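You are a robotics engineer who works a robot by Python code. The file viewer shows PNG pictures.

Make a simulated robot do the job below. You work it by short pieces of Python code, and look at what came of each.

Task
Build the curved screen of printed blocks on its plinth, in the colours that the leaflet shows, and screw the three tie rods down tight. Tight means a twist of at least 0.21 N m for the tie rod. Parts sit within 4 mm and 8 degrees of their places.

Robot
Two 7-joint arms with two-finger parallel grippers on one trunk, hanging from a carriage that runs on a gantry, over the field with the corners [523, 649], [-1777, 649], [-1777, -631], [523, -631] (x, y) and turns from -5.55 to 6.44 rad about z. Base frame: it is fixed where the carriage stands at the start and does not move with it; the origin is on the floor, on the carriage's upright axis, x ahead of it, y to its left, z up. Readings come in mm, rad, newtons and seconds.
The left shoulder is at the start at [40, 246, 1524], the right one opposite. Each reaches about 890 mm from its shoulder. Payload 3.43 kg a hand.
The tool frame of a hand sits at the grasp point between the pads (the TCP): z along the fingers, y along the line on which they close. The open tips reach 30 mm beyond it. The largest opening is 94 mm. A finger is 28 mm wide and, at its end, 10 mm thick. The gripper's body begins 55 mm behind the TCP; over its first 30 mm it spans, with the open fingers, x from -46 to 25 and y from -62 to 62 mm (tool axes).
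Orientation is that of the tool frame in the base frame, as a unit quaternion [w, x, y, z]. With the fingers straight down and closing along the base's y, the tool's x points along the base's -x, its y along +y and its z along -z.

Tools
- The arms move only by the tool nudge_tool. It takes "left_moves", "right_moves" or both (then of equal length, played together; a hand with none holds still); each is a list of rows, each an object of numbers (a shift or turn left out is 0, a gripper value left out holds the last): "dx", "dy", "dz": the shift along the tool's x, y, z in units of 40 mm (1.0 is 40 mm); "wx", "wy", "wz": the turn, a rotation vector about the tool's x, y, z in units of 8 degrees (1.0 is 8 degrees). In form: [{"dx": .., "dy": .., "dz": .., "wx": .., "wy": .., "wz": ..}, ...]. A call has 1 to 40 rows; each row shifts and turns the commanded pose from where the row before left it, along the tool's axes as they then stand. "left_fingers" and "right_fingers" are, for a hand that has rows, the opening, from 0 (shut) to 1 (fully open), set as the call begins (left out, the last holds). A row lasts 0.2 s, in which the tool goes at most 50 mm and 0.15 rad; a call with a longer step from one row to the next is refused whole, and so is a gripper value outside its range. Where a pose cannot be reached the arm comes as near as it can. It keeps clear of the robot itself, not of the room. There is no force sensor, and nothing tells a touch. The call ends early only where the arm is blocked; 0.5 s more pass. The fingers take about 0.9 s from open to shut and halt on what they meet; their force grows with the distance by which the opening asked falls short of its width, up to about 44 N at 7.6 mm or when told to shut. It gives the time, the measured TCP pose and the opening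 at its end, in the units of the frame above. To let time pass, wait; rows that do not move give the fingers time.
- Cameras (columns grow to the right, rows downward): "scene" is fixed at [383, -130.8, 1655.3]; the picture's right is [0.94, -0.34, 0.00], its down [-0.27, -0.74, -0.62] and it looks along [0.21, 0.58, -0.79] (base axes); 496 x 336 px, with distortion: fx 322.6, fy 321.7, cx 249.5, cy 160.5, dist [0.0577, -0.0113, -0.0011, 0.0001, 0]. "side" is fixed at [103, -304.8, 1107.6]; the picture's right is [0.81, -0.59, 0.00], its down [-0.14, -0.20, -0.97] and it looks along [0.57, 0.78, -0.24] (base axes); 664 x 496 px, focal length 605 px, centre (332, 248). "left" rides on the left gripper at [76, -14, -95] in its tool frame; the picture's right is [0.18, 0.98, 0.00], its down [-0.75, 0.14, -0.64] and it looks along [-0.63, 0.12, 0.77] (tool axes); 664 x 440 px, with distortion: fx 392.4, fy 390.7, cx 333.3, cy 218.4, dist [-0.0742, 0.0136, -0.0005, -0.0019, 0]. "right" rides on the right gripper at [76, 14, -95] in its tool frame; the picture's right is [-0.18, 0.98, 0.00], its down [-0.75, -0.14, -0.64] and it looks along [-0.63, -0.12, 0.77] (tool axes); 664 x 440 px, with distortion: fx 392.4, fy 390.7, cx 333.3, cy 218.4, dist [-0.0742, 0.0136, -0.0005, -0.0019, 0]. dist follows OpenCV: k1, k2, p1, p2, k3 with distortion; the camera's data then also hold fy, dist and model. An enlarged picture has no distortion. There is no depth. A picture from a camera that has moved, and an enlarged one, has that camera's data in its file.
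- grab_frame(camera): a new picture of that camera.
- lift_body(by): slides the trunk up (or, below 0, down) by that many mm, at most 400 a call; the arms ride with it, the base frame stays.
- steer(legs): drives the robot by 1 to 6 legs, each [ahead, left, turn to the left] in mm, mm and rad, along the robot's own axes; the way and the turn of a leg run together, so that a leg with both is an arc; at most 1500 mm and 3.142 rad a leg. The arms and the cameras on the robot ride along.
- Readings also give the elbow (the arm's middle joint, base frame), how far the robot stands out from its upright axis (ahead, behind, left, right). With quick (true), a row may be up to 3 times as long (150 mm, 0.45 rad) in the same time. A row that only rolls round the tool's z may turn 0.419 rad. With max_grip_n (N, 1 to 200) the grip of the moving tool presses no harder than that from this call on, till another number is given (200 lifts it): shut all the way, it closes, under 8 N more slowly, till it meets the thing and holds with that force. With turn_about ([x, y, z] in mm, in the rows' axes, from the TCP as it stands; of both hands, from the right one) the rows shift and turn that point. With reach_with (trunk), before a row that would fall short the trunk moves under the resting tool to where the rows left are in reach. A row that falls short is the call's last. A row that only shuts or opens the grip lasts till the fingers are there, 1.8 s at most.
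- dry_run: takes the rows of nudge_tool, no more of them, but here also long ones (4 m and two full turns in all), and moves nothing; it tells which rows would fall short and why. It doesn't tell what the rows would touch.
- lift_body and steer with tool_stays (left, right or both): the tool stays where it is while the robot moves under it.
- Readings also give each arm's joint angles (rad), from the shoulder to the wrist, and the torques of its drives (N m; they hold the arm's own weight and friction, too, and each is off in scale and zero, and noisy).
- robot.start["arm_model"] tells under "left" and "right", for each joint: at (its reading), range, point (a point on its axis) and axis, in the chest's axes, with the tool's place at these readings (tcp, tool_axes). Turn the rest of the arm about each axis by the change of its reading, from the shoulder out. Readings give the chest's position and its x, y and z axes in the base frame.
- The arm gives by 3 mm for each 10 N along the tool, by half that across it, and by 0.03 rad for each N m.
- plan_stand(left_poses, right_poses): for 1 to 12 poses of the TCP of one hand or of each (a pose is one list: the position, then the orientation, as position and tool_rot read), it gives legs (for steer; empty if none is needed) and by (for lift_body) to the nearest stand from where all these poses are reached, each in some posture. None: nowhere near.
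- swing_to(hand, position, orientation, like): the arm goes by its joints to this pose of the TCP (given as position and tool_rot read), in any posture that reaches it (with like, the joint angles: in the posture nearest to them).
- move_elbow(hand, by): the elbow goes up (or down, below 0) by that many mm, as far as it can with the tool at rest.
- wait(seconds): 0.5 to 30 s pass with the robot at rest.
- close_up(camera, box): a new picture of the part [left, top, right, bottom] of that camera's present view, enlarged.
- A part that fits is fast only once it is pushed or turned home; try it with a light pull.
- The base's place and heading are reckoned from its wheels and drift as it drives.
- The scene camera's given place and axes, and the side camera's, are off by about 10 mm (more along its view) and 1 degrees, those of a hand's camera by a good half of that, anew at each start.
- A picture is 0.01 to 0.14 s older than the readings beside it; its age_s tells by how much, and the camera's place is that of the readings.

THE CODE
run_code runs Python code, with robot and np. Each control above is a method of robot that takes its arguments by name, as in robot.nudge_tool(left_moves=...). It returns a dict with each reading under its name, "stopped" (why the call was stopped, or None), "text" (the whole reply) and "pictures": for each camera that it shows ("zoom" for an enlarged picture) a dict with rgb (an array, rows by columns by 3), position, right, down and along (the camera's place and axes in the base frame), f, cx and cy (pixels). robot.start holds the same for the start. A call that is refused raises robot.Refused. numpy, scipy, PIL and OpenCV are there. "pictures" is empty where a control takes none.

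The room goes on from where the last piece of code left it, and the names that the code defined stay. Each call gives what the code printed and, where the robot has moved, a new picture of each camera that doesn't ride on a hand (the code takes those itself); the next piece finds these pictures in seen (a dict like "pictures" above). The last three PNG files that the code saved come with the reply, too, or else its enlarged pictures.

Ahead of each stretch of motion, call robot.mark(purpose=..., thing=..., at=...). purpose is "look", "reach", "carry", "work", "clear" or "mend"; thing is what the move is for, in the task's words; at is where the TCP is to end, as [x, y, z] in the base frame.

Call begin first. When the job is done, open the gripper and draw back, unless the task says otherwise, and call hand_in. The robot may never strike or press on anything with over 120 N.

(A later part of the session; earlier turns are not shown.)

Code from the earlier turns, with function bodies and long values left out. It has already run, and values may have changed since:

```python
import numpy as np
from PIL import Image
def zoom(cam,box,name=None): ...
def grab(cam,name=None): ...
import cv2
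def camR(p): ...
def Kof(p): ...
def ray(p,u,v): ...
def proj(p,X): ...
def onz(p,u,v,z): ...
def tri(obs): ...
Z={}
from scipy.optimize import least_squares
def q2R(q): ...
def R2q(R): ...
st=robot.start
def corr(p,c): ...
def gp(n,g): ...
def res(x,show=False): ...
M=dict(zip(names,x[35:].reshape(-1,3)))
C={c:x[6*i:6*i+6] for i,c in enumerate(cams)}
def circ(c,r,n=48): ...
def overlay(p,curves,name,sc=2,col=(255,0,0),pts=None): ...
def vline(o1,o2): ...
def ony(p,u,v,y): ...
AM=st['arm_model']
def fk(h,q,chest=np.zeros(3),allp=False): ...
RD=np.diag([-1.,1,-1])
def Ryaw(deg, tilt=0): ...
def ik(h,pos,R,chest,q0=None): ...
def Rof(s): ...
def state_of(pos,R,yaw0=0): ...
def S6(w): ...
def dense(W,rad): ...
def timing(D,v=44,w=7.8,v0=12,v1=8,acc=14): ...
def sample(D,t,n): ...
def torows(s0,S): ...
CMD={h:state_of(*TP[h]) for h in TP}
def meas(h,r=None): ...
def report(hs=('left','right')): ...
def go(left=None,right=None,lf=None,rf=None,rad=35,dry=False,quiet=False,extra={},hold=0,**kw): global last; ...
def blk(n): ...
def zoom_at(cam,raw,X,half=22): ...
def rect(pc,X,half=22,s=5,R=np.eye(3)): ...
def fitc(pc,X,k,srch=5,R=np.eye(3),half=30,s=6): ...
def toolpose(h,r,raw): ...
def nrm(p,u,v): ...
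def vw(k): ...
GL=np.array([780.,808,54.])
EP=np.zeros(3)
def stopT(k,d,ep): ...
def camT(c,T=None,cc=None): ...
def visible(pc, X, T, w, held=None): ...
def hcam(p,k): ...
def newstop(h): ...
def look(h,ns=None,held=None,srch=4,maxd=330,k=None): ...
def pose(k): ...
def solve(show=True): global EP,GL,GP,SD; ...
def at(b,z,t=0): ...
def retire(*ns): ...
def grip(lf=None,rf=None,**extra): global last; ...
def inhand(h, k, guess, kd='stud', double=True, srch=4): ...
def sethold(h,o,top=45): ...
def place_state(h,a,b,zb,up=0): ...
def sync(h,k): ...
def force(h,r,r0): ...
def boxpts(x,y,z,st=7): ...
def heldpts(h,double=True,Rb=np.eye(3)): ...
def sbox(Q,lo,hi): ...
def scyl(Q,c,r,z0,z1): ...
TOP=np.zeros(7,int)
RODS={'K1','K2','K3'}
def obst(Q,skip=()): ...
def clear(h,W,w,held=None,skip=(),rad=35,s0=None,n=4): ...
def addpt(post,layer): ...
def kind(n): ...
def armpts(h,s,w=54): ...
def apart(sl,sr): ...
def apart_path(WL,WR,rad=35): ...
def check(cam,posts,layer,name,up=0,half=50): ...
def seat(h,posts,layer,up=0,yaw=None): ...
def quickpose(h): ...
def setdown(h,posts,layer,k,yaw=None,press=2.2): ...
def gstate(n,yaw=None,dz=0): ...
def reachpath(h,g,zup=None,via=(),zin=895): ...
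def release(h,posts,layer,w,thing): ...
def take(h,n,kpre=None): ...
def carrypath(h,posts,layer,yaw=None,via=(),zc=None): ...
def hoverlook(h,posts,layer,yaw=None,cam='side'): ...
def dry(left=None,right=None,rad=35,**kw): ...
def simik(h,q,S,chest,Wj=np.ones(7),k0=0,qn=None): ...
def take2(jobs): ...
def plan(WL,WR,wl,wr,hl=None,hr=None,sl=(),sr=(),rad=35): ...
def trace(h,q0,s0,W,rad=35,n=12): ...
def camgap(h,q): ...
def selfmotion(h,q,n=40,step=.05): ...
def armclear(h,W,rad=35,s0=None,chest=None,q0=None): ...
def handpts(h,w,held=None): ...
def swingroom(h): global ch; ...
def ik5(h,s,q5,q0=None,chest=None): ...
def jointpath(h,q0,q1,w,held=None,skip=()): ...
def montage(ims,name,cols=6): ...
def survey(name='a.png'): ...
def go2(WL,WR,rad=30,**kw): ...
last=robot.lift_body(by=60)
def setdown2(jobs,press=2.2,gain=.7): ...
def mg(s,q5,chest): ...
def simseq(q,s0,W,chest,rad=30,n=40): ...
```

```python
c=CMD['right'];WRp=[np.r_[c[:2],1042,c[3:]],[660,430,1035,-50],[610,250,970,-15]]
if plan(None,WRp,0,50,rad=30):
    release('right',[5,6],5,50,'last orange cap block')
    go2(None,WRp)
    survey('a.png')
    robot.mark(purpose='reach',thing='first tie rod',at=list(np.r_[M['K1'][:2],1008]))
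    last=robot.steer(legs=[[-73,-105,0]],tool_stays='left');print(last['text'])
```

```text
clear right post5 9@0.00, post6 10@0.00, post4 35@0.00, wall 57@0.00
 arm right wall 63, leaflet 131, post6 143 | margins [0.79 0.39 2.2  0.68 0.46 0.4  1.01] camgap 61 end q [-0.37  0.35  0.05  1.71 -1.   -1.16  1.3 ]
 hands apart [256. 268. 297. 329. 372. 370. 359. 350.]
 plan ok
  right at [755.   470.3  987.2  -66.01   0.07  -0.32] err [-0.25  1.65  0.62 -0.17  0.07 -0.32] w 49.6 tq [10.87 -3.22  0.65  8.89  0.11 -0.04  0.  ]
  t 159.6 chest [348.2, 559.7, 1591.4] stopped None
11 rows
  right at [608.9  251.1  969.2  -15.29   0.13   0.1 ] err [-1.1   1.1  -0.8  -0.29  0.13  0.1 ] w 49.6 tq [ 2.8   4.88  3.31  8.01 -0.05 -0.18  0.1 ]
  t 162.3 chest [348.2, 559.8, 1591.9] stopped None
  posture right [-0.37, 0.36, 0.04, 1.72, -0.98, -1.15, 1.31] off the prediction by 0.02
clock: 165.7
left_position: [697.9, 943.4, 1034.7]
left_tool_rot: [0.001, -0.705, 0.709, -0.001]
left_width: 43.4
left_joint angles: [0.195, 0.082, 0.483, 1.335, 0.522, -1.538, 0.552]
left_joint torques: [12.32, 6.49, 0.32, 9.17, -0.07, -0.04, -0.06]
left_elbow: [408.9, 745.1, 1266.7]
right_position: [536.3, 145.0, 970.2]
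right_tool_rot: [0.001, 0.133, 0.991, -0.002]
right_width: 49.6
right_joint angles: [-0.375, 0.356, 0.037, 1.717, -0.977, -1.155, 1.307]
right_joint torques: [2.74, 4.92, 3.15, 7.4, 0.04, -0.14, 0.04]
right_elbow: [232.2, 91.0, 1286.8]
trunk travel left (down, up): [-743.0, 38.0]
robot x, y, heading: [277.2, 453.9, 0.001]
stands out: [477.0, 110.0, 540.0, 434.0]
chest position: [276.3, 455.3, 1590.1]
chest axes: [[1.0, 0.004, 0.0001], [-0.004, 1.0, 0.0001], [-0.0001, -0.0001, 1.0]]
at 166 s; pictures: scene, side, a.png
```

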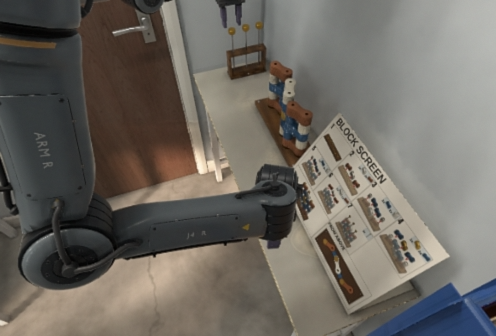

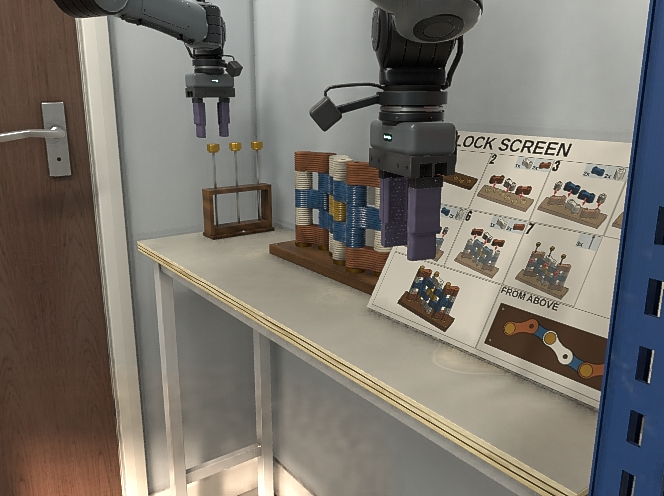

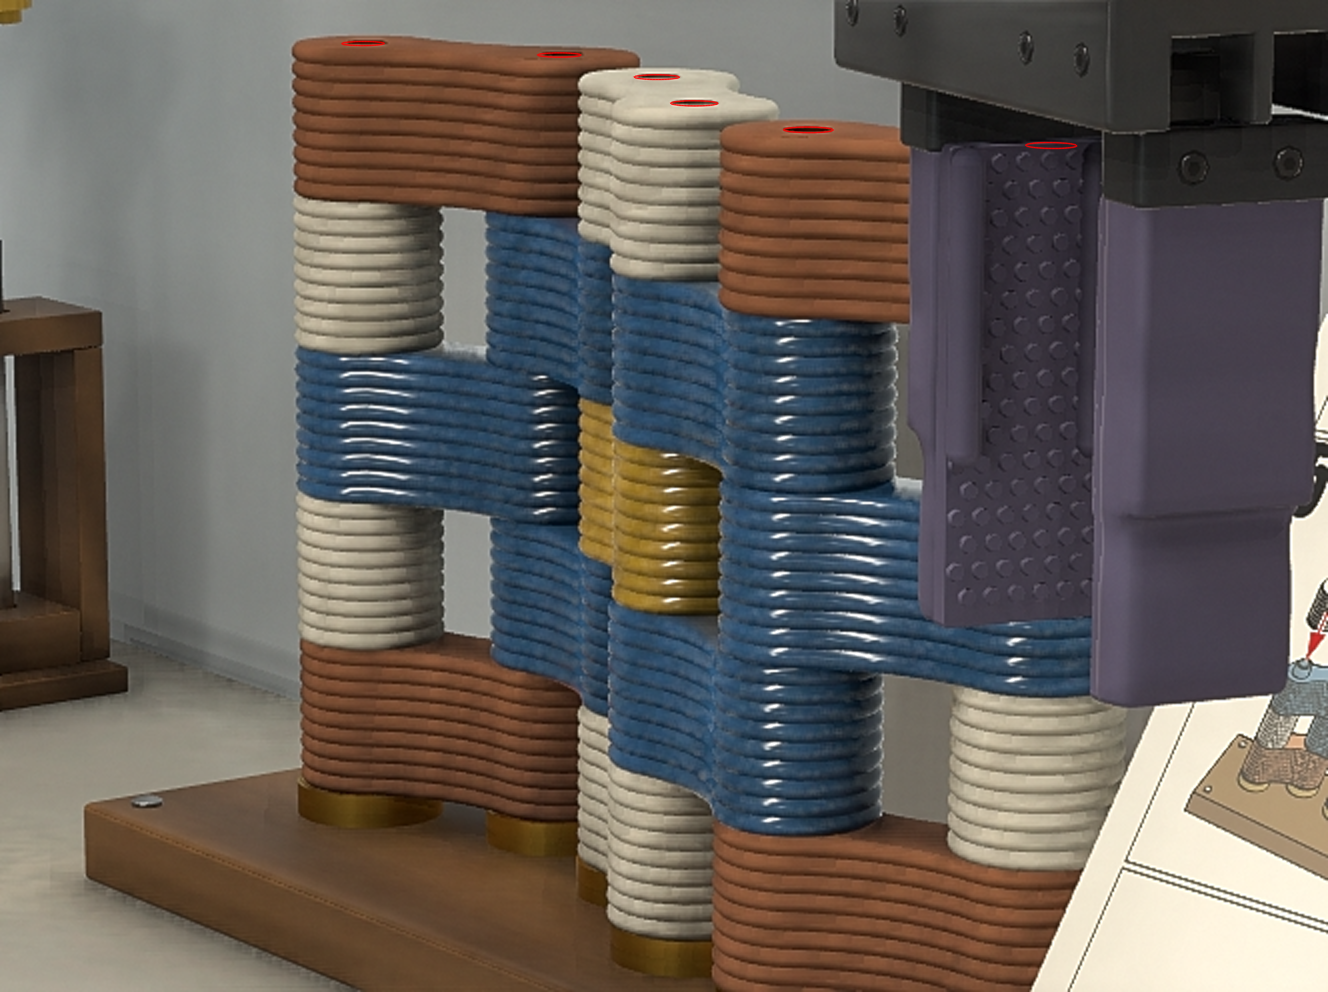

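```python
def knobfit(k,ns):
    out={};ims=[]
    for n in ns:
        p=zoom_at('left',Z[k],M[n],30)
        if p is None:continue
        Xf,q,v=fitc(hcam(p,k),M[n],'knob',4);out[n]=Xf;ims.append(v);print(n,(Xf-M[n]).round(2),round(q,1))
    return out,ims
CMD['right']=meas('right')
kl=newstop('left');o,ims=knobfit(kl,['K1','K2','K3']);print(pose(kl));montage(ims,'c.png')
```

```text
K1 [-0.2  0.1  0. ] 4.2
K2 [-0.2  0.   0. ] 3.5
K3 [-0.05 -0.1   0.  ] 3.9
[ 698.32  943.83 1035.02   89.67   -0.01    0.2 ]
at 166 s; pictures: c.png
```

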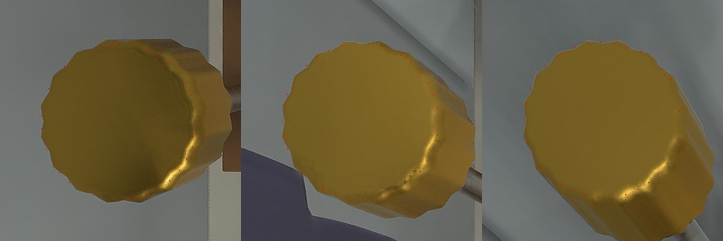

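```python
sync('left',kl);k=M['K1'];g=np.r_[k[0]+.2,k[1]+.2,k[2]+17,90,0,0]
go2([g+[0,0,12,0,0,0],g],None,rad=5,v=12,v0=8,v1=5)
RODS.discard('K1');grip(lf=0)
kl=newstop('left');print(pose(kl))
def knob_inhand(k,z):
    T=stopT(k,np.zeros(6),EP);X=T[0]+T[1]@[0,0,z];pc=hcam(zoom_at('left',Z[k],X,30),k);Xf,q,v=fitc(pc,X,'knob',5,T[1]@RD);o=T[1].T@(Xf-T[0]);print(' knob in hand',o.round(2),round(q,1));return o,v
o,v=knob_inhand(kl,pose(kl)[2]-k[2]);montage([v],'c.png');Image.fromarray(Z[kl]['rgb']).save('a.png');ZK=pose(kl)[2]-k[2]
zoom('side',[170,110,270,245],'b.png');
```

```text
3 rows
  left at [ 698.2   942.1  1006.9    89.92   -0.16    0.16] err [ 0.29 -0.1  -1.02 -0.08 -0.16  0.16] w 43.4 tq [12.27  6.5   0.4   9.33 -0.19 -0.02 -0.13]
  t 166.7 chest [276.2, 455.2, 1590.1] stopped None
  posture left [0.22, 0.06, 0.52, 1.25, 0.5, -1.45, 0.55] off the prediction by 0.01
  left at [ 697.5   942.2  1007.1    90.     -0.08    0.24] err [-0.41 -0.   -0.82 -0.   -0.08  0.24] w 26.9 tq [13.26  5.53 -0.03  9.27 -0.15  0.05 -0.07]
  t 167.7 chest [276.2, 455.2, 1590.1] stopped None
[ 697.8   942.23 1007.25   90.04   -0.07    0.16]
 knob in hand [ 0.6  -0.1  16.34] 2.6
at 168 s; pictures: scene, side, c.png, a.png, b.png
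```

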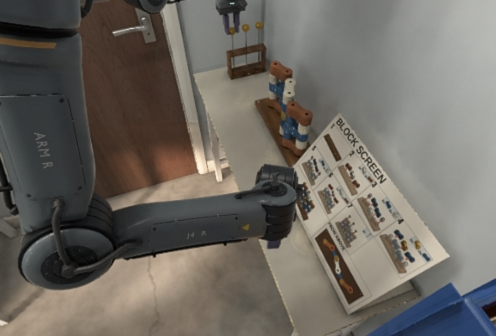

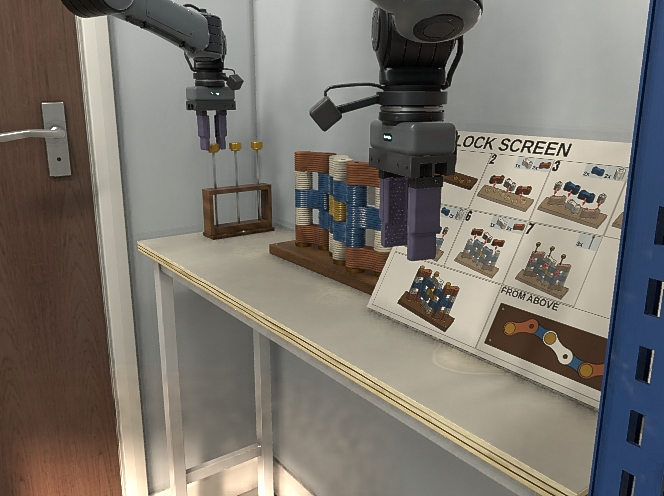

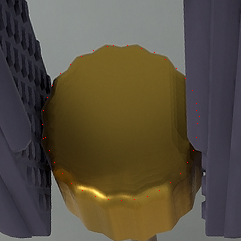

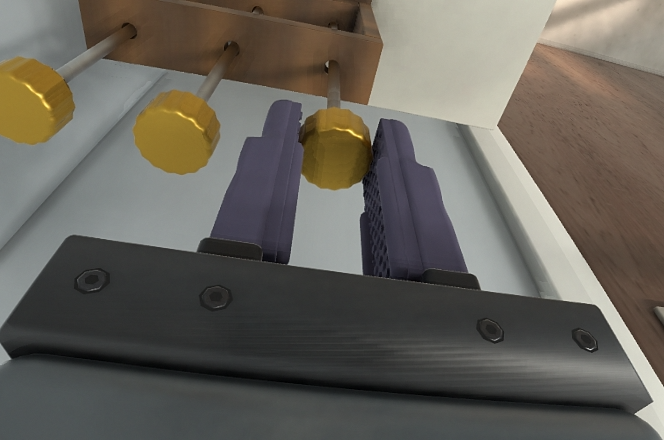

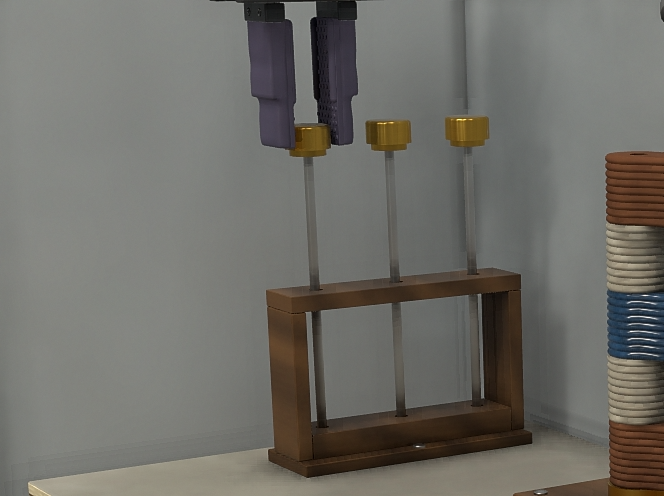

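```python
robot.mark(purpose='carry',thing='first tie rod, to post 5',at=list(np.r_[M['P5'][:2],1030]))
last=robot.lift_body(by=35)
CMD['left']=quickpose('left')[0];CMD['right']=meas('right');report(['left']);print(last['trunk travel left (down, up)'])
chest=np.array(last['chest position']);c=CMD['left'];P5=M['P5']
for yaw in(40,60,90):
    W1=[np.r_[c[:2],1150,90],[705,700,1185,(90+yaw)/2]];q,t=simseq(last['left_joint angles'],c,W1,chest);print(yaw,t,q.round(2))
    q,t=simseq(q,S6(W1[-1]),[[720,540,1222,yaw],np.r_[P5[:2],1220,yaw]],chest);print('   ',t,q.round(2))
```

```text
left at [ 697.2   940.7  1042.5    89.92   -0.16    0.16] err [-0.05 -0.43 -0.1  -0.07 -0.04  0.05] w 26.9 tq [12.93  6.4  -0.33  9.98 -0.02 -0.07 -0.07]
  t 168.7 chest [274.6, 455.0, 1624.8] stopped None
[-778.0, 3.0]
40 q2 0.06 q4 1.26 q5 0.50/0.58 q6 -1.92 q7 0.87 cg 1 elbowy 769 w5x 656 [ 0.06  0.16 -0.22  1.86  0.51 -1.92  0.87]
    q2 -0.06 q4 1.62 q5 0.37/0.51 q6 -1.98 q7 0.93 cg 3 elbowy 748 w5x 674 [ 0.32 -0.06 -0.59  1.62  0.37 -1.94  0.93]
60 q2 0.06 q4 1.26 q5 0.50/0.59 q6 -1.93 q7 1.01 cg 3 elbowy 769 w5x 656 [ 0.07  0.18 -0.25  1.86  0.57 -1.93  1.01]
    q2 -0.04 q4 1.61 q5 0.48/0.57 q6 -1.99 q7 1.21 cg 11 elbowy 754 w5x 673 [ 0.35 -0.04 -0.63  1.61  0.48 -1.95  1.21]
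90 q2 0.06 q4 1.26 q5 0.50/0.67 q6 -1.94 q7 1.22 cg 4 elbowy 770 w5x 656 [ 0.08  0.21 -0.3   1.85  0.67 -1.94  1.22]
    q2 -0.01 q4 1.59 q5 0.64/0.67 q6 -2.01 q7 1.64 cg 23 elbowy 763 w5x 673 [ 0.38 -0.01 -0.7   1.59  0.64 -1.97  1.64]
at 169 s; pictures: scene, side
```

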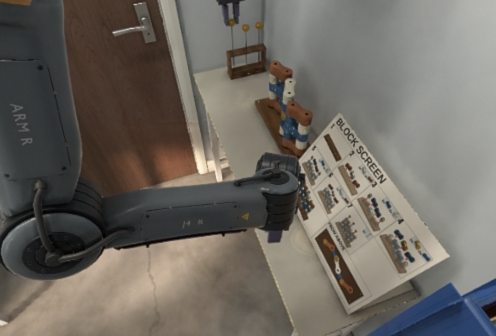

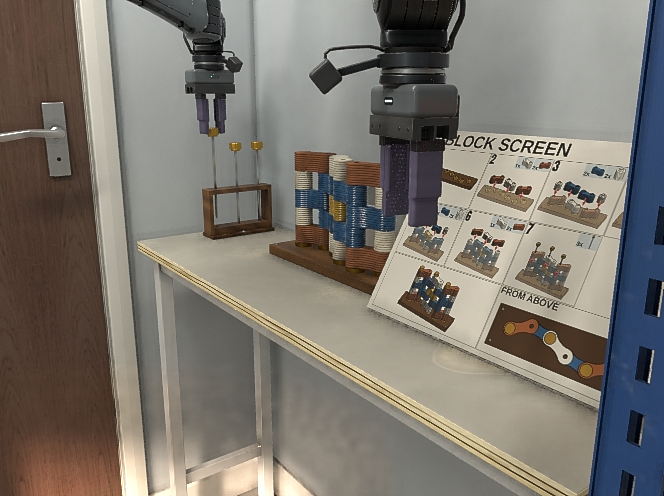

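```python
p=zoom('side',[180,165,260,240]);pc=corr(p,C['side']);c=CMD['left']
overlay(pc,[circ(c[:3]-[0,0,d],3) for d in(200,210,220,230)],'a.png')
ch=chest
for q,e in [(np.array(last['left_joint angles']),np.array(last['left_elbow']))]+selfmotion('left',last['left_joint angles'],40,.05)[3::4]:print(q.round(2),e.round(1),round(camgap('left',q)))
```

```text
[ 0.22  0.06  0.53  1.25  0.49 -1.45  0.55] [ 412.3  739.6 1302.8] 27
[ 0.19  0.07  0.53  1.27  0.35 -1.46  0.69] [ 408.1  739.4 1299.9] 27
[ 0.18  0.08  0.54  1.28  0.2  -1.47  0.82] [ 401.7  743.1 1298.6] 29
[ 0.16  0.09  0.55  1.29  0.06 -1.47  0.95] [ 396.8  747.2 1297.9] 33
[ 0.16  0.11  0.56  1.29 -0.09 -1.47  1.09] [ 393.4  752.  1297.7] 38
[ 0.15  0.12  0.57  1.28 -0.24 -1.47  1.22] [ 391.2  757.7 1298.1] 44
[ 0.15  0.14  0.58  1.27 -0.38 -1.46  1.36] [ 390.1  764.3 1299.1] 51
[ 0.15  0.17  0.58  1.25 -0.53 -1.45  1.49] [ 390.1  772.2 1300.7] 58
[ 0.15  0.2   0.57  1.22 -0.66 -1.44  1.63] [ 390.9  781.5 1303.1] 65
[ 0.16  0.23  0.55  1.2  -0.8  -1.41  1.77] [ 392.3  792.3 1306.3] 73
[ 0.17  0.28  0.52  1.16 -0.92 -1.38  1.91] [ 394.1  804.8 1310.7] 80
at 169 s; pictures: a.png
```

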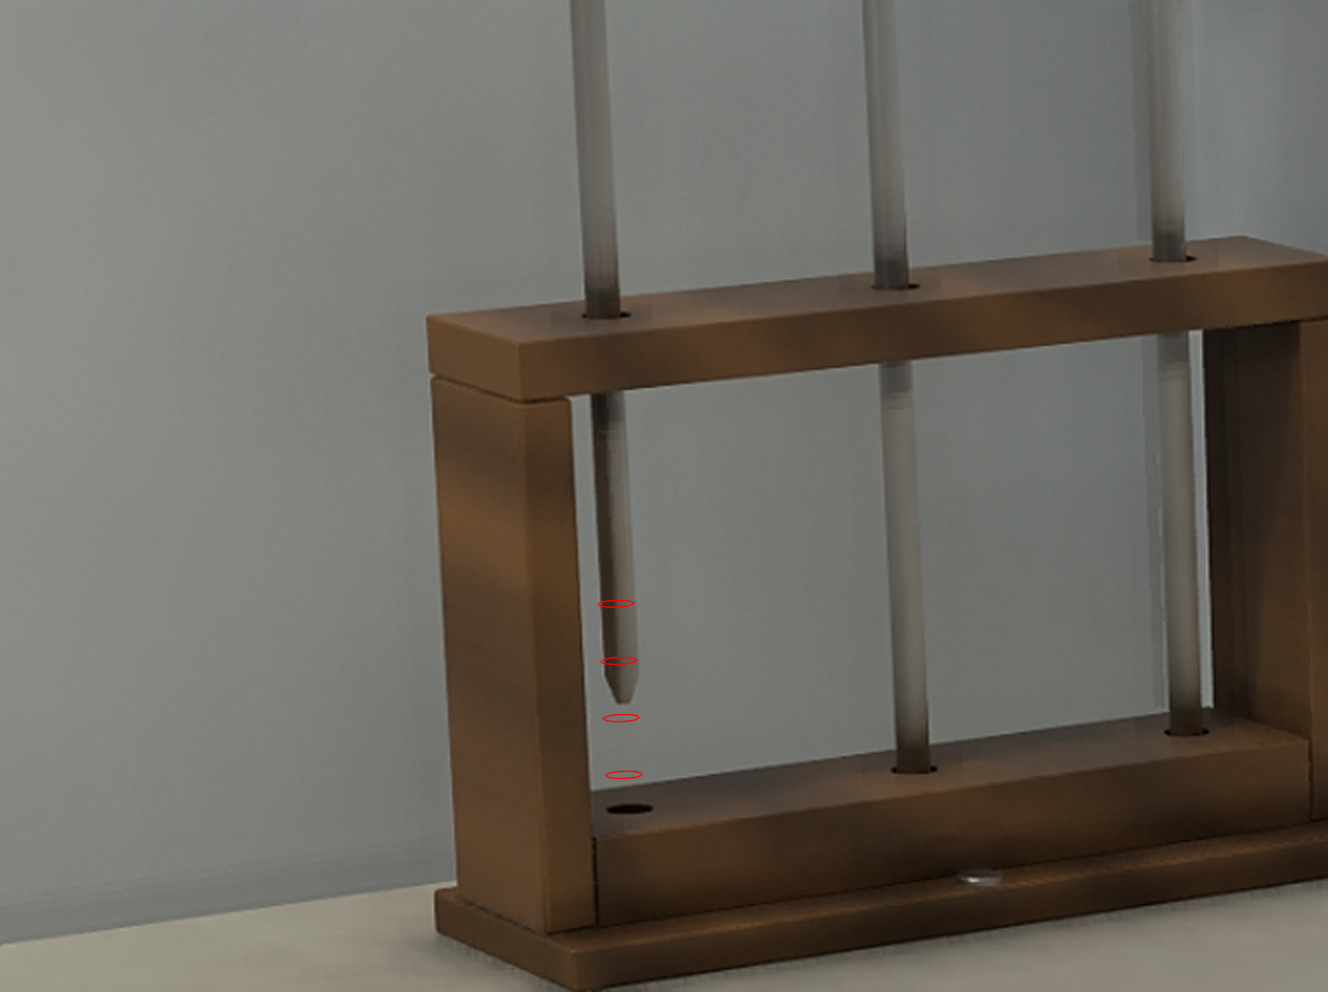

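```python
LT=217.4
def rodpts(L=LT): return np.vstack([circ([0,0,z],3,6) for z in np.arange(35,L,8).tolist()+[L]]+[circ([0,0,z],14,12) for z in(17,31)])
for yaw in(90,100,110):
    W1=[np.r_[c[:2],1128,90+(yaw-90)*.4],[c[0]+3,c[1]-60,1132,yaw],[712,720,1135,yaw]];q,t=simseq(last['left_joint angles'],c,W1,chest,rad=12);print(yaw,t,q.round(2))
ch=chest
for qq,e in selfmotion('left',q,44,.05)[3::4]:print(qq.round(2),e.round(1),round(camgap('left',qq)),simseq(qq,S6(W1[-1]),[[712,560,1216,100],np.r_[P5[:2],1214,100]],chest)[1])
```

```text
90 q2 0.06 q4 1.26 q5 0.50/0.71 q6 -1.79 q7 1.07 cg 9 elbowy 762 w5x 656 [ 0.06  0.13 -0.2   1.7   0.71 -1.79  1.07]
100 q2 0.06 q4 1.26 q5 0.50/0.79 q6 -1.80 q7 1.19 cg 10 elbowy 763 w5x 656 [ 0.08  0.15 -0.24  1.69  0.79 -1.8   1.19]
110 q2 0.06 q4 1.26 q5 0.50/0.88 q6 -1.81 q7 1.31 cg 11 elbowy 765 w5x 657 [ 0.09  0.16 -0.27  1.68  0.88 -1.81  1.31]
[ 0.12  0.19 -0.33  1.65  1.03 -1.83  1.21] [ 381.4  754.7 1295.5] 26 q2 0.02 q4 1.54 q5 0.90/1.03 q6 -2.05 q7 1.64 cg 26 elbowy 768 w5x 674
[ 0.15  0.23 -0.39  1.63  1.18 -1.86  1.12] [ 391.1  763.7 1299.2] 20 q2 0.04 q4 1.52 q5 1.02/1.18 q6 -2.08 q7 1.57 cg 20 elbowy 777 w5x 675
[ 0.19  0.26 -0.46  1.6   1.33 -1.9   1.03] [ 401.9  773.7 1304.1] 13 q2 0.05 q4 1.50 q5 1.12/1.33 q6 -2.11 q7 1.51 cg 14 elbowy 787 w5x 677
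[ 0.23  0.31 -0.54  1.56  1.47 -1.95  0.95] [ 413.8  784.8 1310.3] 7 q2 0.06 q4 1.47 q5 1.22/1.46 q6 -2.14 q7 1.46 cg 8 elbowy 796 w5x 680
[ 0.28  0.35 -0.64  1.53  1.6  -2.02  0.9 ] [ 426.6  797.3 1318.3] 3 q2 0.07 q4 1.45 q5 1.31/1.59 q6 -2.17 q7 1.42 cg 4 elbowy 805 w5x 682
[ 0.34  0.4  -0.74  1.49  1.72 -2.09  0.86] [ 440.   810.8 1328.1] 1 q2 0.09 q4 1.43 q5 1.39/1.71 q6 -2.21 q7 1.39 cg 2 elbowy 816 w5x 685
[ 0.4   0.45 -0.87  1.46  1.82 -2.18  0.84] [ 453.8  824.2 1339.7] 0 q2 0.10 q4 1.41 q5 1.47/1.81 q6 -2.25 q7 1.36 cg 0 elbowy 827 w5x 687
[ 0.47  0.49 -0.99  1.44  1.91 -2.27  0.84] [ 467.6  836.2 1352.6] -1 q2 0.11 q4 1.38 q5 1.56/1.90 q6 -2.30 q7 1.33 cg -0 elbowy 839 w5x 691
[ 0.55  0.53 -1.13  1.41  1.99 -2.36  0.85] [ 481.5  846.3 1366.3] 0 q2 0.12 q4 1.35 q5 1.64/1.98 q6 -2.37 q7 1.31 cg 0 elbowy 848 w5x 694
[ 0.62  0.56 -1.27  1.39  2.06 -2.45  0.87] [ 495.3  854.1 1380.4] 1 q2 0.13 q4 1.33 q5 1.72/2.05 q6 -2.45 q7 1.29 cg 1 elbowy 855 w5x 699
[ 0.7   0.58 -1.41  1.36  2.13 -2.54  0.9 ] [ 509.   859.4 1394.7] 2 q2 0.14 q4 1.30 q5 1.80/2.12 q6 -2.54 q7 1.28 cg 2 elbowy 860 w5x 703
at 169 s; pictures: none, as the robot has not moved
```

```python
def selfm(h,q,sgn5,n=40,step=.05):
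    q=np.array(q);out=[]
    for i in range(n):
        p,R,pts,ax=fk(h,q,ch,True);J=np.vstack([np.cross(ax,(p-pts)/1000).T,ax.T]);v=np.linalg.svd(J)[2][-1];q=q+v*np.sign(v[4])*sgn5*step;out.append((q.copy(),pts[3]))
    return out
for W1 in([np.r_[c[:2],1128,90]],[np.r_[c[:2],1128,90],[c[0]+3,c[1]-60,1132,90],[712,720,1135,90]]):
    q,t=simseq(last['left_joint angles'],c,W1,chest,rad=12);print(t,q.round(2),fk('left',q,ch,True)[2][3])
    for qq,e in selfm('left',q,-1,32)[3::4]:
        q2,t2=simseq(qq,S6(W1[-1]),([[712,720,1140,90]] if len(W1)==1 else [])+[[712,560,1216,90],np.r_[P5[:2],1214,90]],chest);print('  ',qq.round(2),e.round(1),t2)
```

```text
q2 0.06 q4 1.25 q5 0.50/0.57 q6 -1.72 q7 0.60 cg 9 elbowy 763 w5x 656 [ 0.15  0.15  0.39  1.51  0.57 -1.72  0.6 ] [ 391.85  763.45 1299.36]
   [ 0.14  0.13  0.43  1.52  0.41 -1.72  0.72] [ 389.9  759.6 1298.2] q2 -0.03 q4 1.53 q5 0.41/0.57 q6 -1.99 q7 1.68 cg 12 elbowy 757 w5x 672
   [ 0.14  0.11  0.48  1.54  0.25 -1.72  0.83] [ 388.5  754.8 1297.1] q2 -0.05 q4 1.54 q5 0.26/0.41 q6 -1.97 q7 1.77 cg 14 elbowy 752 w5x 673
   [ 0.14  0.1   0.52  1.54  0.1  -1.71  0.95] [ 388.4  750.7 1296.4] q2 -0.08 q4 1.55 q5 0.10/0.26 q6 -1.96 q7 1.86 cg 19 elbowy 748 w5x 674
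   [ 0.15  0.08  0.57  1.54 -0.06 -1.71  1.06] [ 389.6  747.3 1296.2] q2 -0.11 q4 1.55 q5 -0.06/0.11 q6 -1.96 q7 1.96 cg 24 elbowy 745 w5x 676
   [ 0.16  0.07  0.61  1.54 -0.22 -1.71  1.17] [ 392.2  744.7 1296.4] q2 -0.14 q4 1.55 q5 -0.22/-0.04 q6 -1.96 q7 2.05 cg 30 elbowy 742 w5x 679
   [ 0.17  0.07  0.66  1.53 -0.38 -1.72  1.29] [ 396.   742.9 1297.1] q2 -0.17 q4 1.54 q5 -0.37/-0.20 q6 -1.96 q7 2.15 cg 35 elbowy 740 w5x 683
   [ 0.19  0.06  0.7   1.52 -0.53 -1.72  1.4 ] [ 400.9  742.1 1298.3] q2 -0.21 q4 1.52 q5 -0.53/-0.36 q6 -1.97 q7 2.25 cg 41 elbowy 740 w5x 687
   [ 0.21  0.06  0.74  1.5  -0.69 -1.73  1.52] [ 406.8  742.3 1299.9] q2 -0.25 q4 1.50 q5 -0.69/-0.52 q6 -1.99 q7 2.35 cg 46 elbowy 740 w5x 692
q2 0.06 q4 1.26 q5 0.50/0.71 q6 -1.79 q7 1.07 cg 9 elbowy 762 w5x 656 [ 0.06  0.13 -0.2   1.7   0.71 -1.79  1.07] [ 366.96  739.46 1290.81]
   [ 0.04  0.1  -0.15  1.72  0.55 -1.78  1.17] [ 362.1  733.3 1289.4] q2 -0.03 q4 1.59 q5 0.56/0.58 q6 -1.99 q7 1.68 cg 27 elbowy 738 w5x 672
   [ 0.03  0.07 -0.09  1.73  0.4  -1.77  1.27] [ 356.8  725.1 1288.1] q2 -0.05 q4 1.60 q5 0.40/0.43 q6 -1.97 q7 1.76 cg 32 elbowy 727 w5x 673
   [ 0.02  0.04 -0.04  1.74  0.24 -1.76  1.38] [ 353.2  716.9 1287.1] q2 -0.07 q4 1.61 q5 0.24/0.28 q6 -1.97 q7 1.85 cg 38 elbowy 716 w5x 674
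   [ 0.02  0.01  0.02  1.74  0.08 -1.76  1.48] [ 351.2  708.7 1286.6] q2 -0.10 q4 1.62 q5 0.08/0.14 q6 -1.96 q7 1.94 cg 43 elbowy 707 w5x 676
   [ 0.02 -0.01  0.07  1.74 -0.08 -1.76  1.58] [ 350.9  700.6 1286.5] q2 -0.13 q4 1.62 q5 -0.08/-0.01 q6 -1.96 q7 2.03 cg 48 elbowy 698 w5x 678
   [ 0.02 -0.04  0.13  1.74 -0.24 -1.76  1.68] [ 352.4  692.5 1286.8] q2 -0.16 q4 1.62 q5 -0.24/-0.16 q6 -1.96 q7 2.13 cg 53 elbowy 690 w5x 681
   [ 0.03 -0.07  0.18  1.73 -0.4  -1.77  1.79] [ 355.5  684.5 1287.5] q2 -0.20 q4 1.61 q5 -0.40/-0.31 q6 -1.97 q7 2.22 cg 57 elbowy 682 w5x 685
   [ 0.05 -0.1   0.24  1.72 -0.56 -1.77  1.89] [ 360.2  676.7 1288.5] q2 -0.23 q4 1.60 q5 -0.56/-0.46 q6 -1.98 q7 2.31 cg 61 elbowy 674 w5x 690
at 169 s; pictures: none, as the robot has not moved
```

```python
W1=[np.r_[c[:2],1134,90],[c[0],c[1]-70,1136,90],[700,620,1140,85],[700,530,1160,80]]
print(simseq(last['left_joint angles'],c,W1,chest,rad=[10,30,30]));clear('left',W1[1:],27,rodpts(),s0=S6(W1[0]),rad=30);apart_path(W1,None);print(dry(W1,rad=[10,30,30]))
```

```text
(array([ 0.2 ,  0.07, -0.68,  1.68,  0.69, -1.85,  1.39]), 'q2 0.06 q4 1.27 q5 0.50/0.71 q6 -1.85 q7 1.39 cg 7 elbowy 763 w5x 656')
 clear left rack 26@0.00, post4 35@0.88, post5 38@1.00, K2 41@0.00
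 hands apart [432. 417. 392. 378. 372. 332. 282. 257.]
True
at 169 s; pictures: scene, side
```

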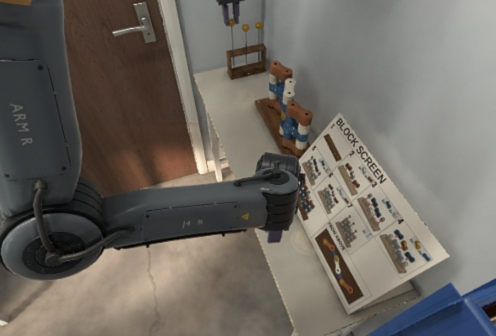

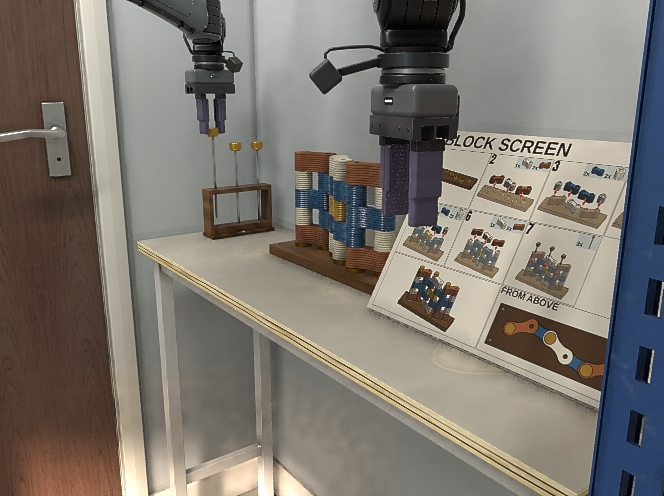

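```python
def timing(D,v=44,w=7.8,v0=12,v1=8,acc=14):
    P_=np.diff(D[:,:3],axis=0);d=np.linalg.norm(P_,axis=1);a=np.linalg.norm(np.diff(D[:,3:],axis=0),axis=1)
    e=np.maximum(d,a*v/w)+1e-9;u=P_/np.maximum(d,1e-9)[:,None];sp=np.full(len(e),float(v))
    if len(e)>1:
        k=np.linalg.norm(np.diff(u,axis=0),axis=1)/np.maximum((d[1:]+d[:-1])/2,1e-6)*((d[1:]>1e-6)&(d[:-1]>1e-6));sp[1:]=np.clip(np.sqrt(24/np.maximum(k,1e-9)),min(10,v),v)
    sp[0]=min(sp[0],v0);sp[-1]=min(sp[-1],v1)
    for i in range(1,len(e)):sp[i]=min(sp[i],np.sqrt(sp[i-1]**2+2*acc*e[i]))
    for i in range(len(e)-2,-1,-1):sp[i]=min(sp[i],np.sqrt(sp[i+1]**2+1.4*acc*e[i]))
    return np.r_[0,np.cumsum(e/sp)]
D=dense([c]+W1,[10,30,30]);t=timing(D);print(sample(D,t,int(np.ceil(t[-1])))[:8,:3].round())
go2(W1,None,rad=[10,30,30],hold=1)
kl=newstop('left');print(pose(kl));Image.fromarray(Z[kl]['rgb']).save('a.png')
def rodviews(k,L=LT,half=22,tag=''):
    T=stopT(k,np.zeros(6),EP);X=T[0]+T[1]@[0,0,L];ims=[];PV={}
    for cam in('side','scene','left'):
        raw=Z[k] if cam=='left' else st['pictures'][cam];p=zoom_at(cam,raw,X+[0,0,3],half)
        if p is None:continue
        pc=hcam(p,k) if cam=='left' else corr(p,C[cam]);PV[cam]=pc;im=p['rgb'].copy();uv=proj(pc,X)[0];print(cam,'tip expected at',uv.round(1),im.shape)
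        x0=int(np.clip(uv[0]-165,0,im.shape[1]-330));y0=int(np.clip(uv[1]-165,0,im.shape[0]-330));PV[cam+'0']=(x0,y0)
        im=np.ascontiguousarray(im[y0:y0+330,x0:x0+330]);im=np.pad(im,((0,330-im.shape[0]),(0,330-im.shape[1]),(0,0)));cv2.drawMarker(im,(int(round(uv[0]-x0)),int(round(uv[1]-y0))),(255,0,0),cv2.MARKER_CROSS,9);ims.append(im)
    montage(ims,'b.png');return PV,T
PV,T=rodviews(kl)
```

```text
[[ 697.  941. 1060.]
 [ 697.  941. 1090.]
 [ 697.  941. 1116.]
 [ 697.  938. 1132.]
 [ 697.  920. 1135.]
 [ 697.  887. 1136.]
 [ 698.  845. 1136.]
 [ 698.  802. 1137.]]
16 rows
  left at [ 699.5   530.4  1158.6    79.93    0.16   -0.01] err [-0.5   0.4  -1.4  -0.07  0.16 -0.01] w 26.9 tq [12.76 -5.17  2.72  9.19 -0.15 -0.04 -0.1 ]
  t 172.3 chest [274.6, 455.0, 1624.8] stopped None
  posture left [0.2, 0.07, -0.68, 1.68, 0.68, -1.85, 1.39] off the prediction by 0.01
[ 700.21  530.33 1158.31   80.01    0.18   -0.08]
side tip expected at [333.  258.6] (496, 664, 3)
scene tip expected at [246.  168.5] (331, 496, 3)
left tip expected at [327.2 168.7] (441, 664, 3)
at 172 s; pictures: scene, side, a.png, b.png
```

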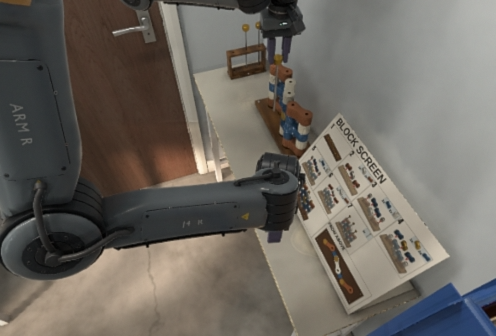

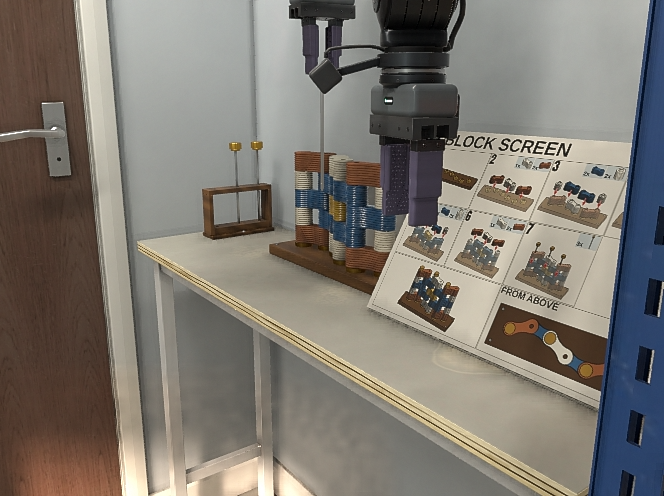

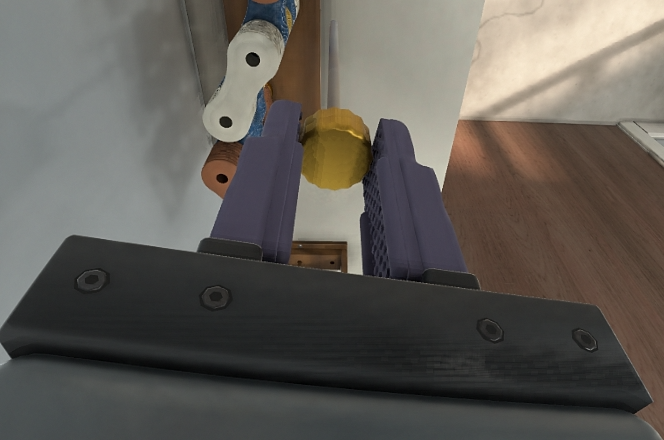

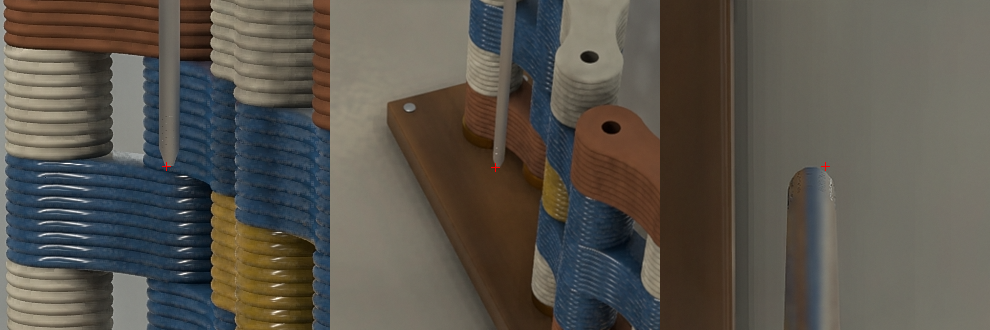

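```python
def tipfrom(PV,T,side=None,scene=None,left=None,L=LT):
    o=[(PV[c],PV[c+'0'][0]+u[0],PV[c+'0'][1]+u[1]) for c,u in(('side',side),('scene',scene)) if u is not None];out=None
    if left is not None:
        p=PV['left'];r=T[1].T@ray(p,PV['left0'][0]+left[0],PV['left0'][1]+left[1]);a=T[1].T@(p['position']-T[0]);out=a+r*(L-5-a[2])/r[2];print(' tip by the hand camera',out.round(2))
    for p,u,v in o:
        Xw=T[0]+T[1]@np.r_[out[:2],L];print('  residual px',(np.array([u,v])-proj(p,Xw)[0]).round(1))
    return np.r_[out[:2],L]
tip=tipfrom(PV,T,(169,167),(168,165),(151,189))
def holes(k,ns):
    out={};ims=[]
    for n in ns:
        p=zoom_at('left',Z[k],M[n])
        if p is None:continue
        Xf,q,v=fitc(hcam(p,k),M[n],'cap',4);out[n]=Xf;ims.append(v);print(' ',n,(Xf-M[n]).round(2),round(q,1))
    montage(ims,'c.png');return out
o=holes(kl,['TC4_5','TC3_5','TC1_5'])
sync('left',kl);print(swingroom('left'))
```

```text
tip by the hand camera [ -1.81  -1.44 212.4 ]
  residual px [1.2 2.7]
  residual px [1.1 0.2]
  TC4_5 [0.35 1.   0.  ] 7.1
  TC3_5 [0.65 0.7  0.  ] 7.5
  TC1_5 [-3.85  3.7   0.  ] 2.6
 swing room left elbow y 579.0 727.0 wrist x max 675.0 z min 1316.0
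True
at 172 s; pictures: c.png
```

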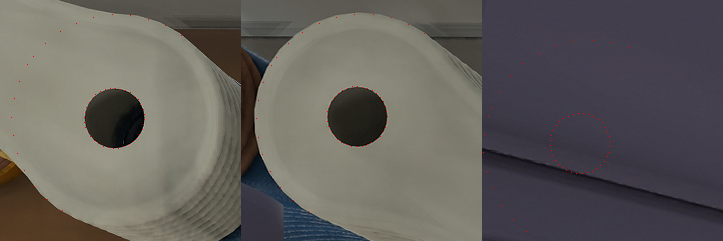

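```python
ZTOP=GL[1]+180
def rodstate(xy,ztip,yaw,knob,tip):
    d=(tip-knob)/np.linalg.norm(tip-knob)
    a=least_squares(lambda a:(Rof([0,0,0,yaw,a[0],a[1]])@d)[:2],[0,0]).x;R=Rof([0,0,0,yaw,*a])
    return np.r_[np.r_[xy,ztip]-R@tip,yaw,a]
knob=np.array([.6,-.1,16.3]);h5=M['P5'][:2]+[.3,.6]
hv=rodstate(h5,ZTOP+7,80,knob,tip);print(hv)
W2=[np.r_[708,505,hv[2]+3,hv[3:]],np.r_[hv[:2],hv[2]+2,hv[3:]],hv];c=CMD['left']
print(simseq(last['left_joint angles'],c,W2,chest,rad=10)[1]);clear('left',W2,27,rodpts(),rad=10)
if dry(W2,rad=10):
    go2(W2,None,rad=10,v=25,hold=1)
    kl=newstop('left');print(pose(kl)-hv);Image.fromarray(Z[kl]['rgb']).save('a.png');PV,T=rodviews(kl)
```

```text
[ 745.17  493.42 1213.91   80.     -0.69   -0.38]
q2 -0.02 q4 1.58 q5 0.65/0.68 q6 -2.00 q7 1.48 cg 32 elbowy 706 w5x 674
 clear left post5 7@1.00, post6 34@1.00, post4 35@1.00, wall 66@1.00
6 rows
  left at [ 744.8   492.4  1214.9    79.94   -0.84   -0.25] err [-0.37 -1.02  0.99 -0.06 -0.15  0.13] w 26.9 tq [15.4  -6.31  2.44  9.38 -0.07  0.06 -0.06]
  t 174.0 chest [274.6, 455.0, 1624.8] stopped None
  posture left [0.37, -0.02, -0.68, 1.59, 0.65, -1.96, 1.44] off the prediction by 0.01
[-0.89 -0.75  0.79 -0.11 -0.11  0.09]
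side tip expected at [333.5 259.7] (496, 664, 3)
scene tip expected at [249.2 168.1] (331, 496, 3)
left tip expected at [336.2 168.1] (441, 664, 3)
at 174 s; pictures: scene, side, a.png, b.png
```

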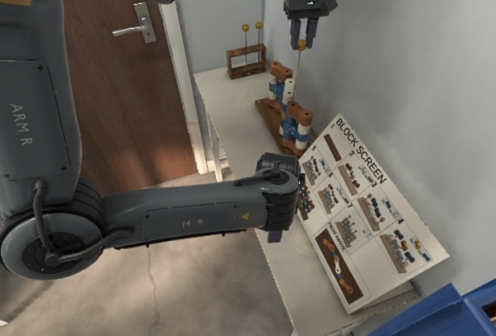

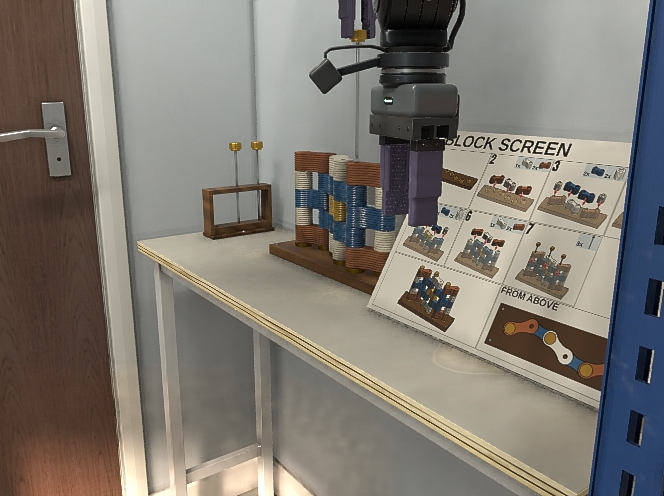

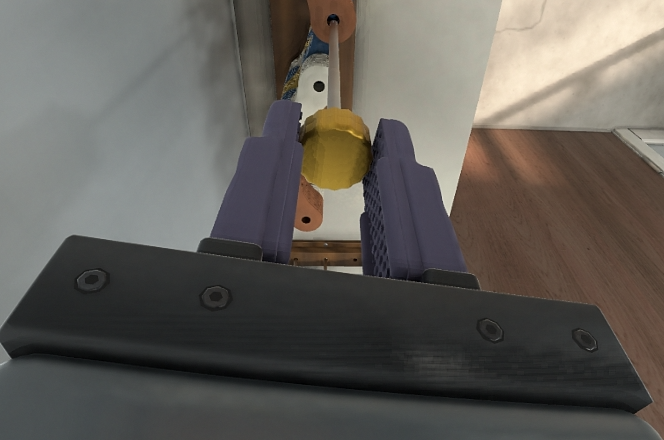

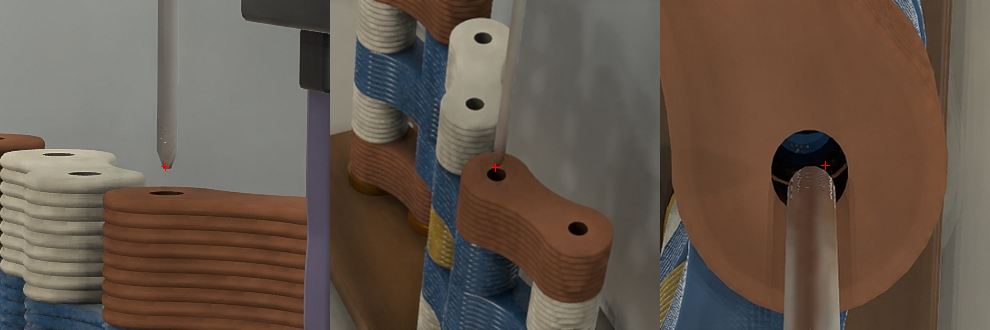

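```python
CMD['left']=CMD['left']+.5*(pose(kl)-CMD['left']);r0=last
W3=[rodstate(h5,ZTOP-15,80,knob,tip),rodstate(h5,GL[1]+15,100,knob,tip)];print(W3[-1])
q,t=simseq(last['left_joint angles'],CMD['left'],W3,chest);print(t)
for y1 in(-80,-110):
    q1,t=simseq(q,W3[-1],[rodstate(h5,GL[1],y1,knob,tip)],chest);print(y1,t)
if dry(W3,rad=5):
    go2(W3,None,rad=5,v=22,v0=6,v1=6,acc=5)
    print('F',force('left',last,r0));kl=newstop('left');print(pose(kl)-W3[-1]);o,v=knob_inhand(kl,16.3);Image.fromarray(Z[kl]['rgb']).save('a.png');survey('b.png')
```

```text
[ 744.9   493.43 1041.91  100.     -0.69   -0.38]
q2 -0.25 q4 1.09 q5 0.65/0.70 q6 -1.95 q7 1.53 cg 33 elbowy 675 w5x 673
-80 q2 -0.25 q4 0.98 q5 -0.78/0.65 q6 -1.44 q7 1.51 cg 28 elbowy 680 w5x 723
-110 q2 -0.25 q4 0.93 q5 -0.94/0.65 q6 -1.44 q7 1.51 cg 28 elbowy 689 w5x 738
11 rows
  left at [ 744.1   493.2  1041.9    99.98   -0.71   -0.31] err [-0.8  -0.23 -0.01 -0.02 -0.02  0.08] w 26.9 tq [14.82 -7.26  0.17  9.91 -0.13 -0.1  -0.09]
  t 177.3 chest [274.6, 455.0, 1624.8] stopped None
  posture left [0.24, -0.16, -0.43, 1.16, 0.26, -1.44, 1.94] off the prediction by 0.41
F [ 2.56  1.58 -2.08]
[-0.24  0.41  0.4  -0.09 -0.    0.02]
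 knob in hand [ 0.65 -0.05 16.3 ] 2.4
at 177 s; pictures: scene, side, a.png, b.png
```

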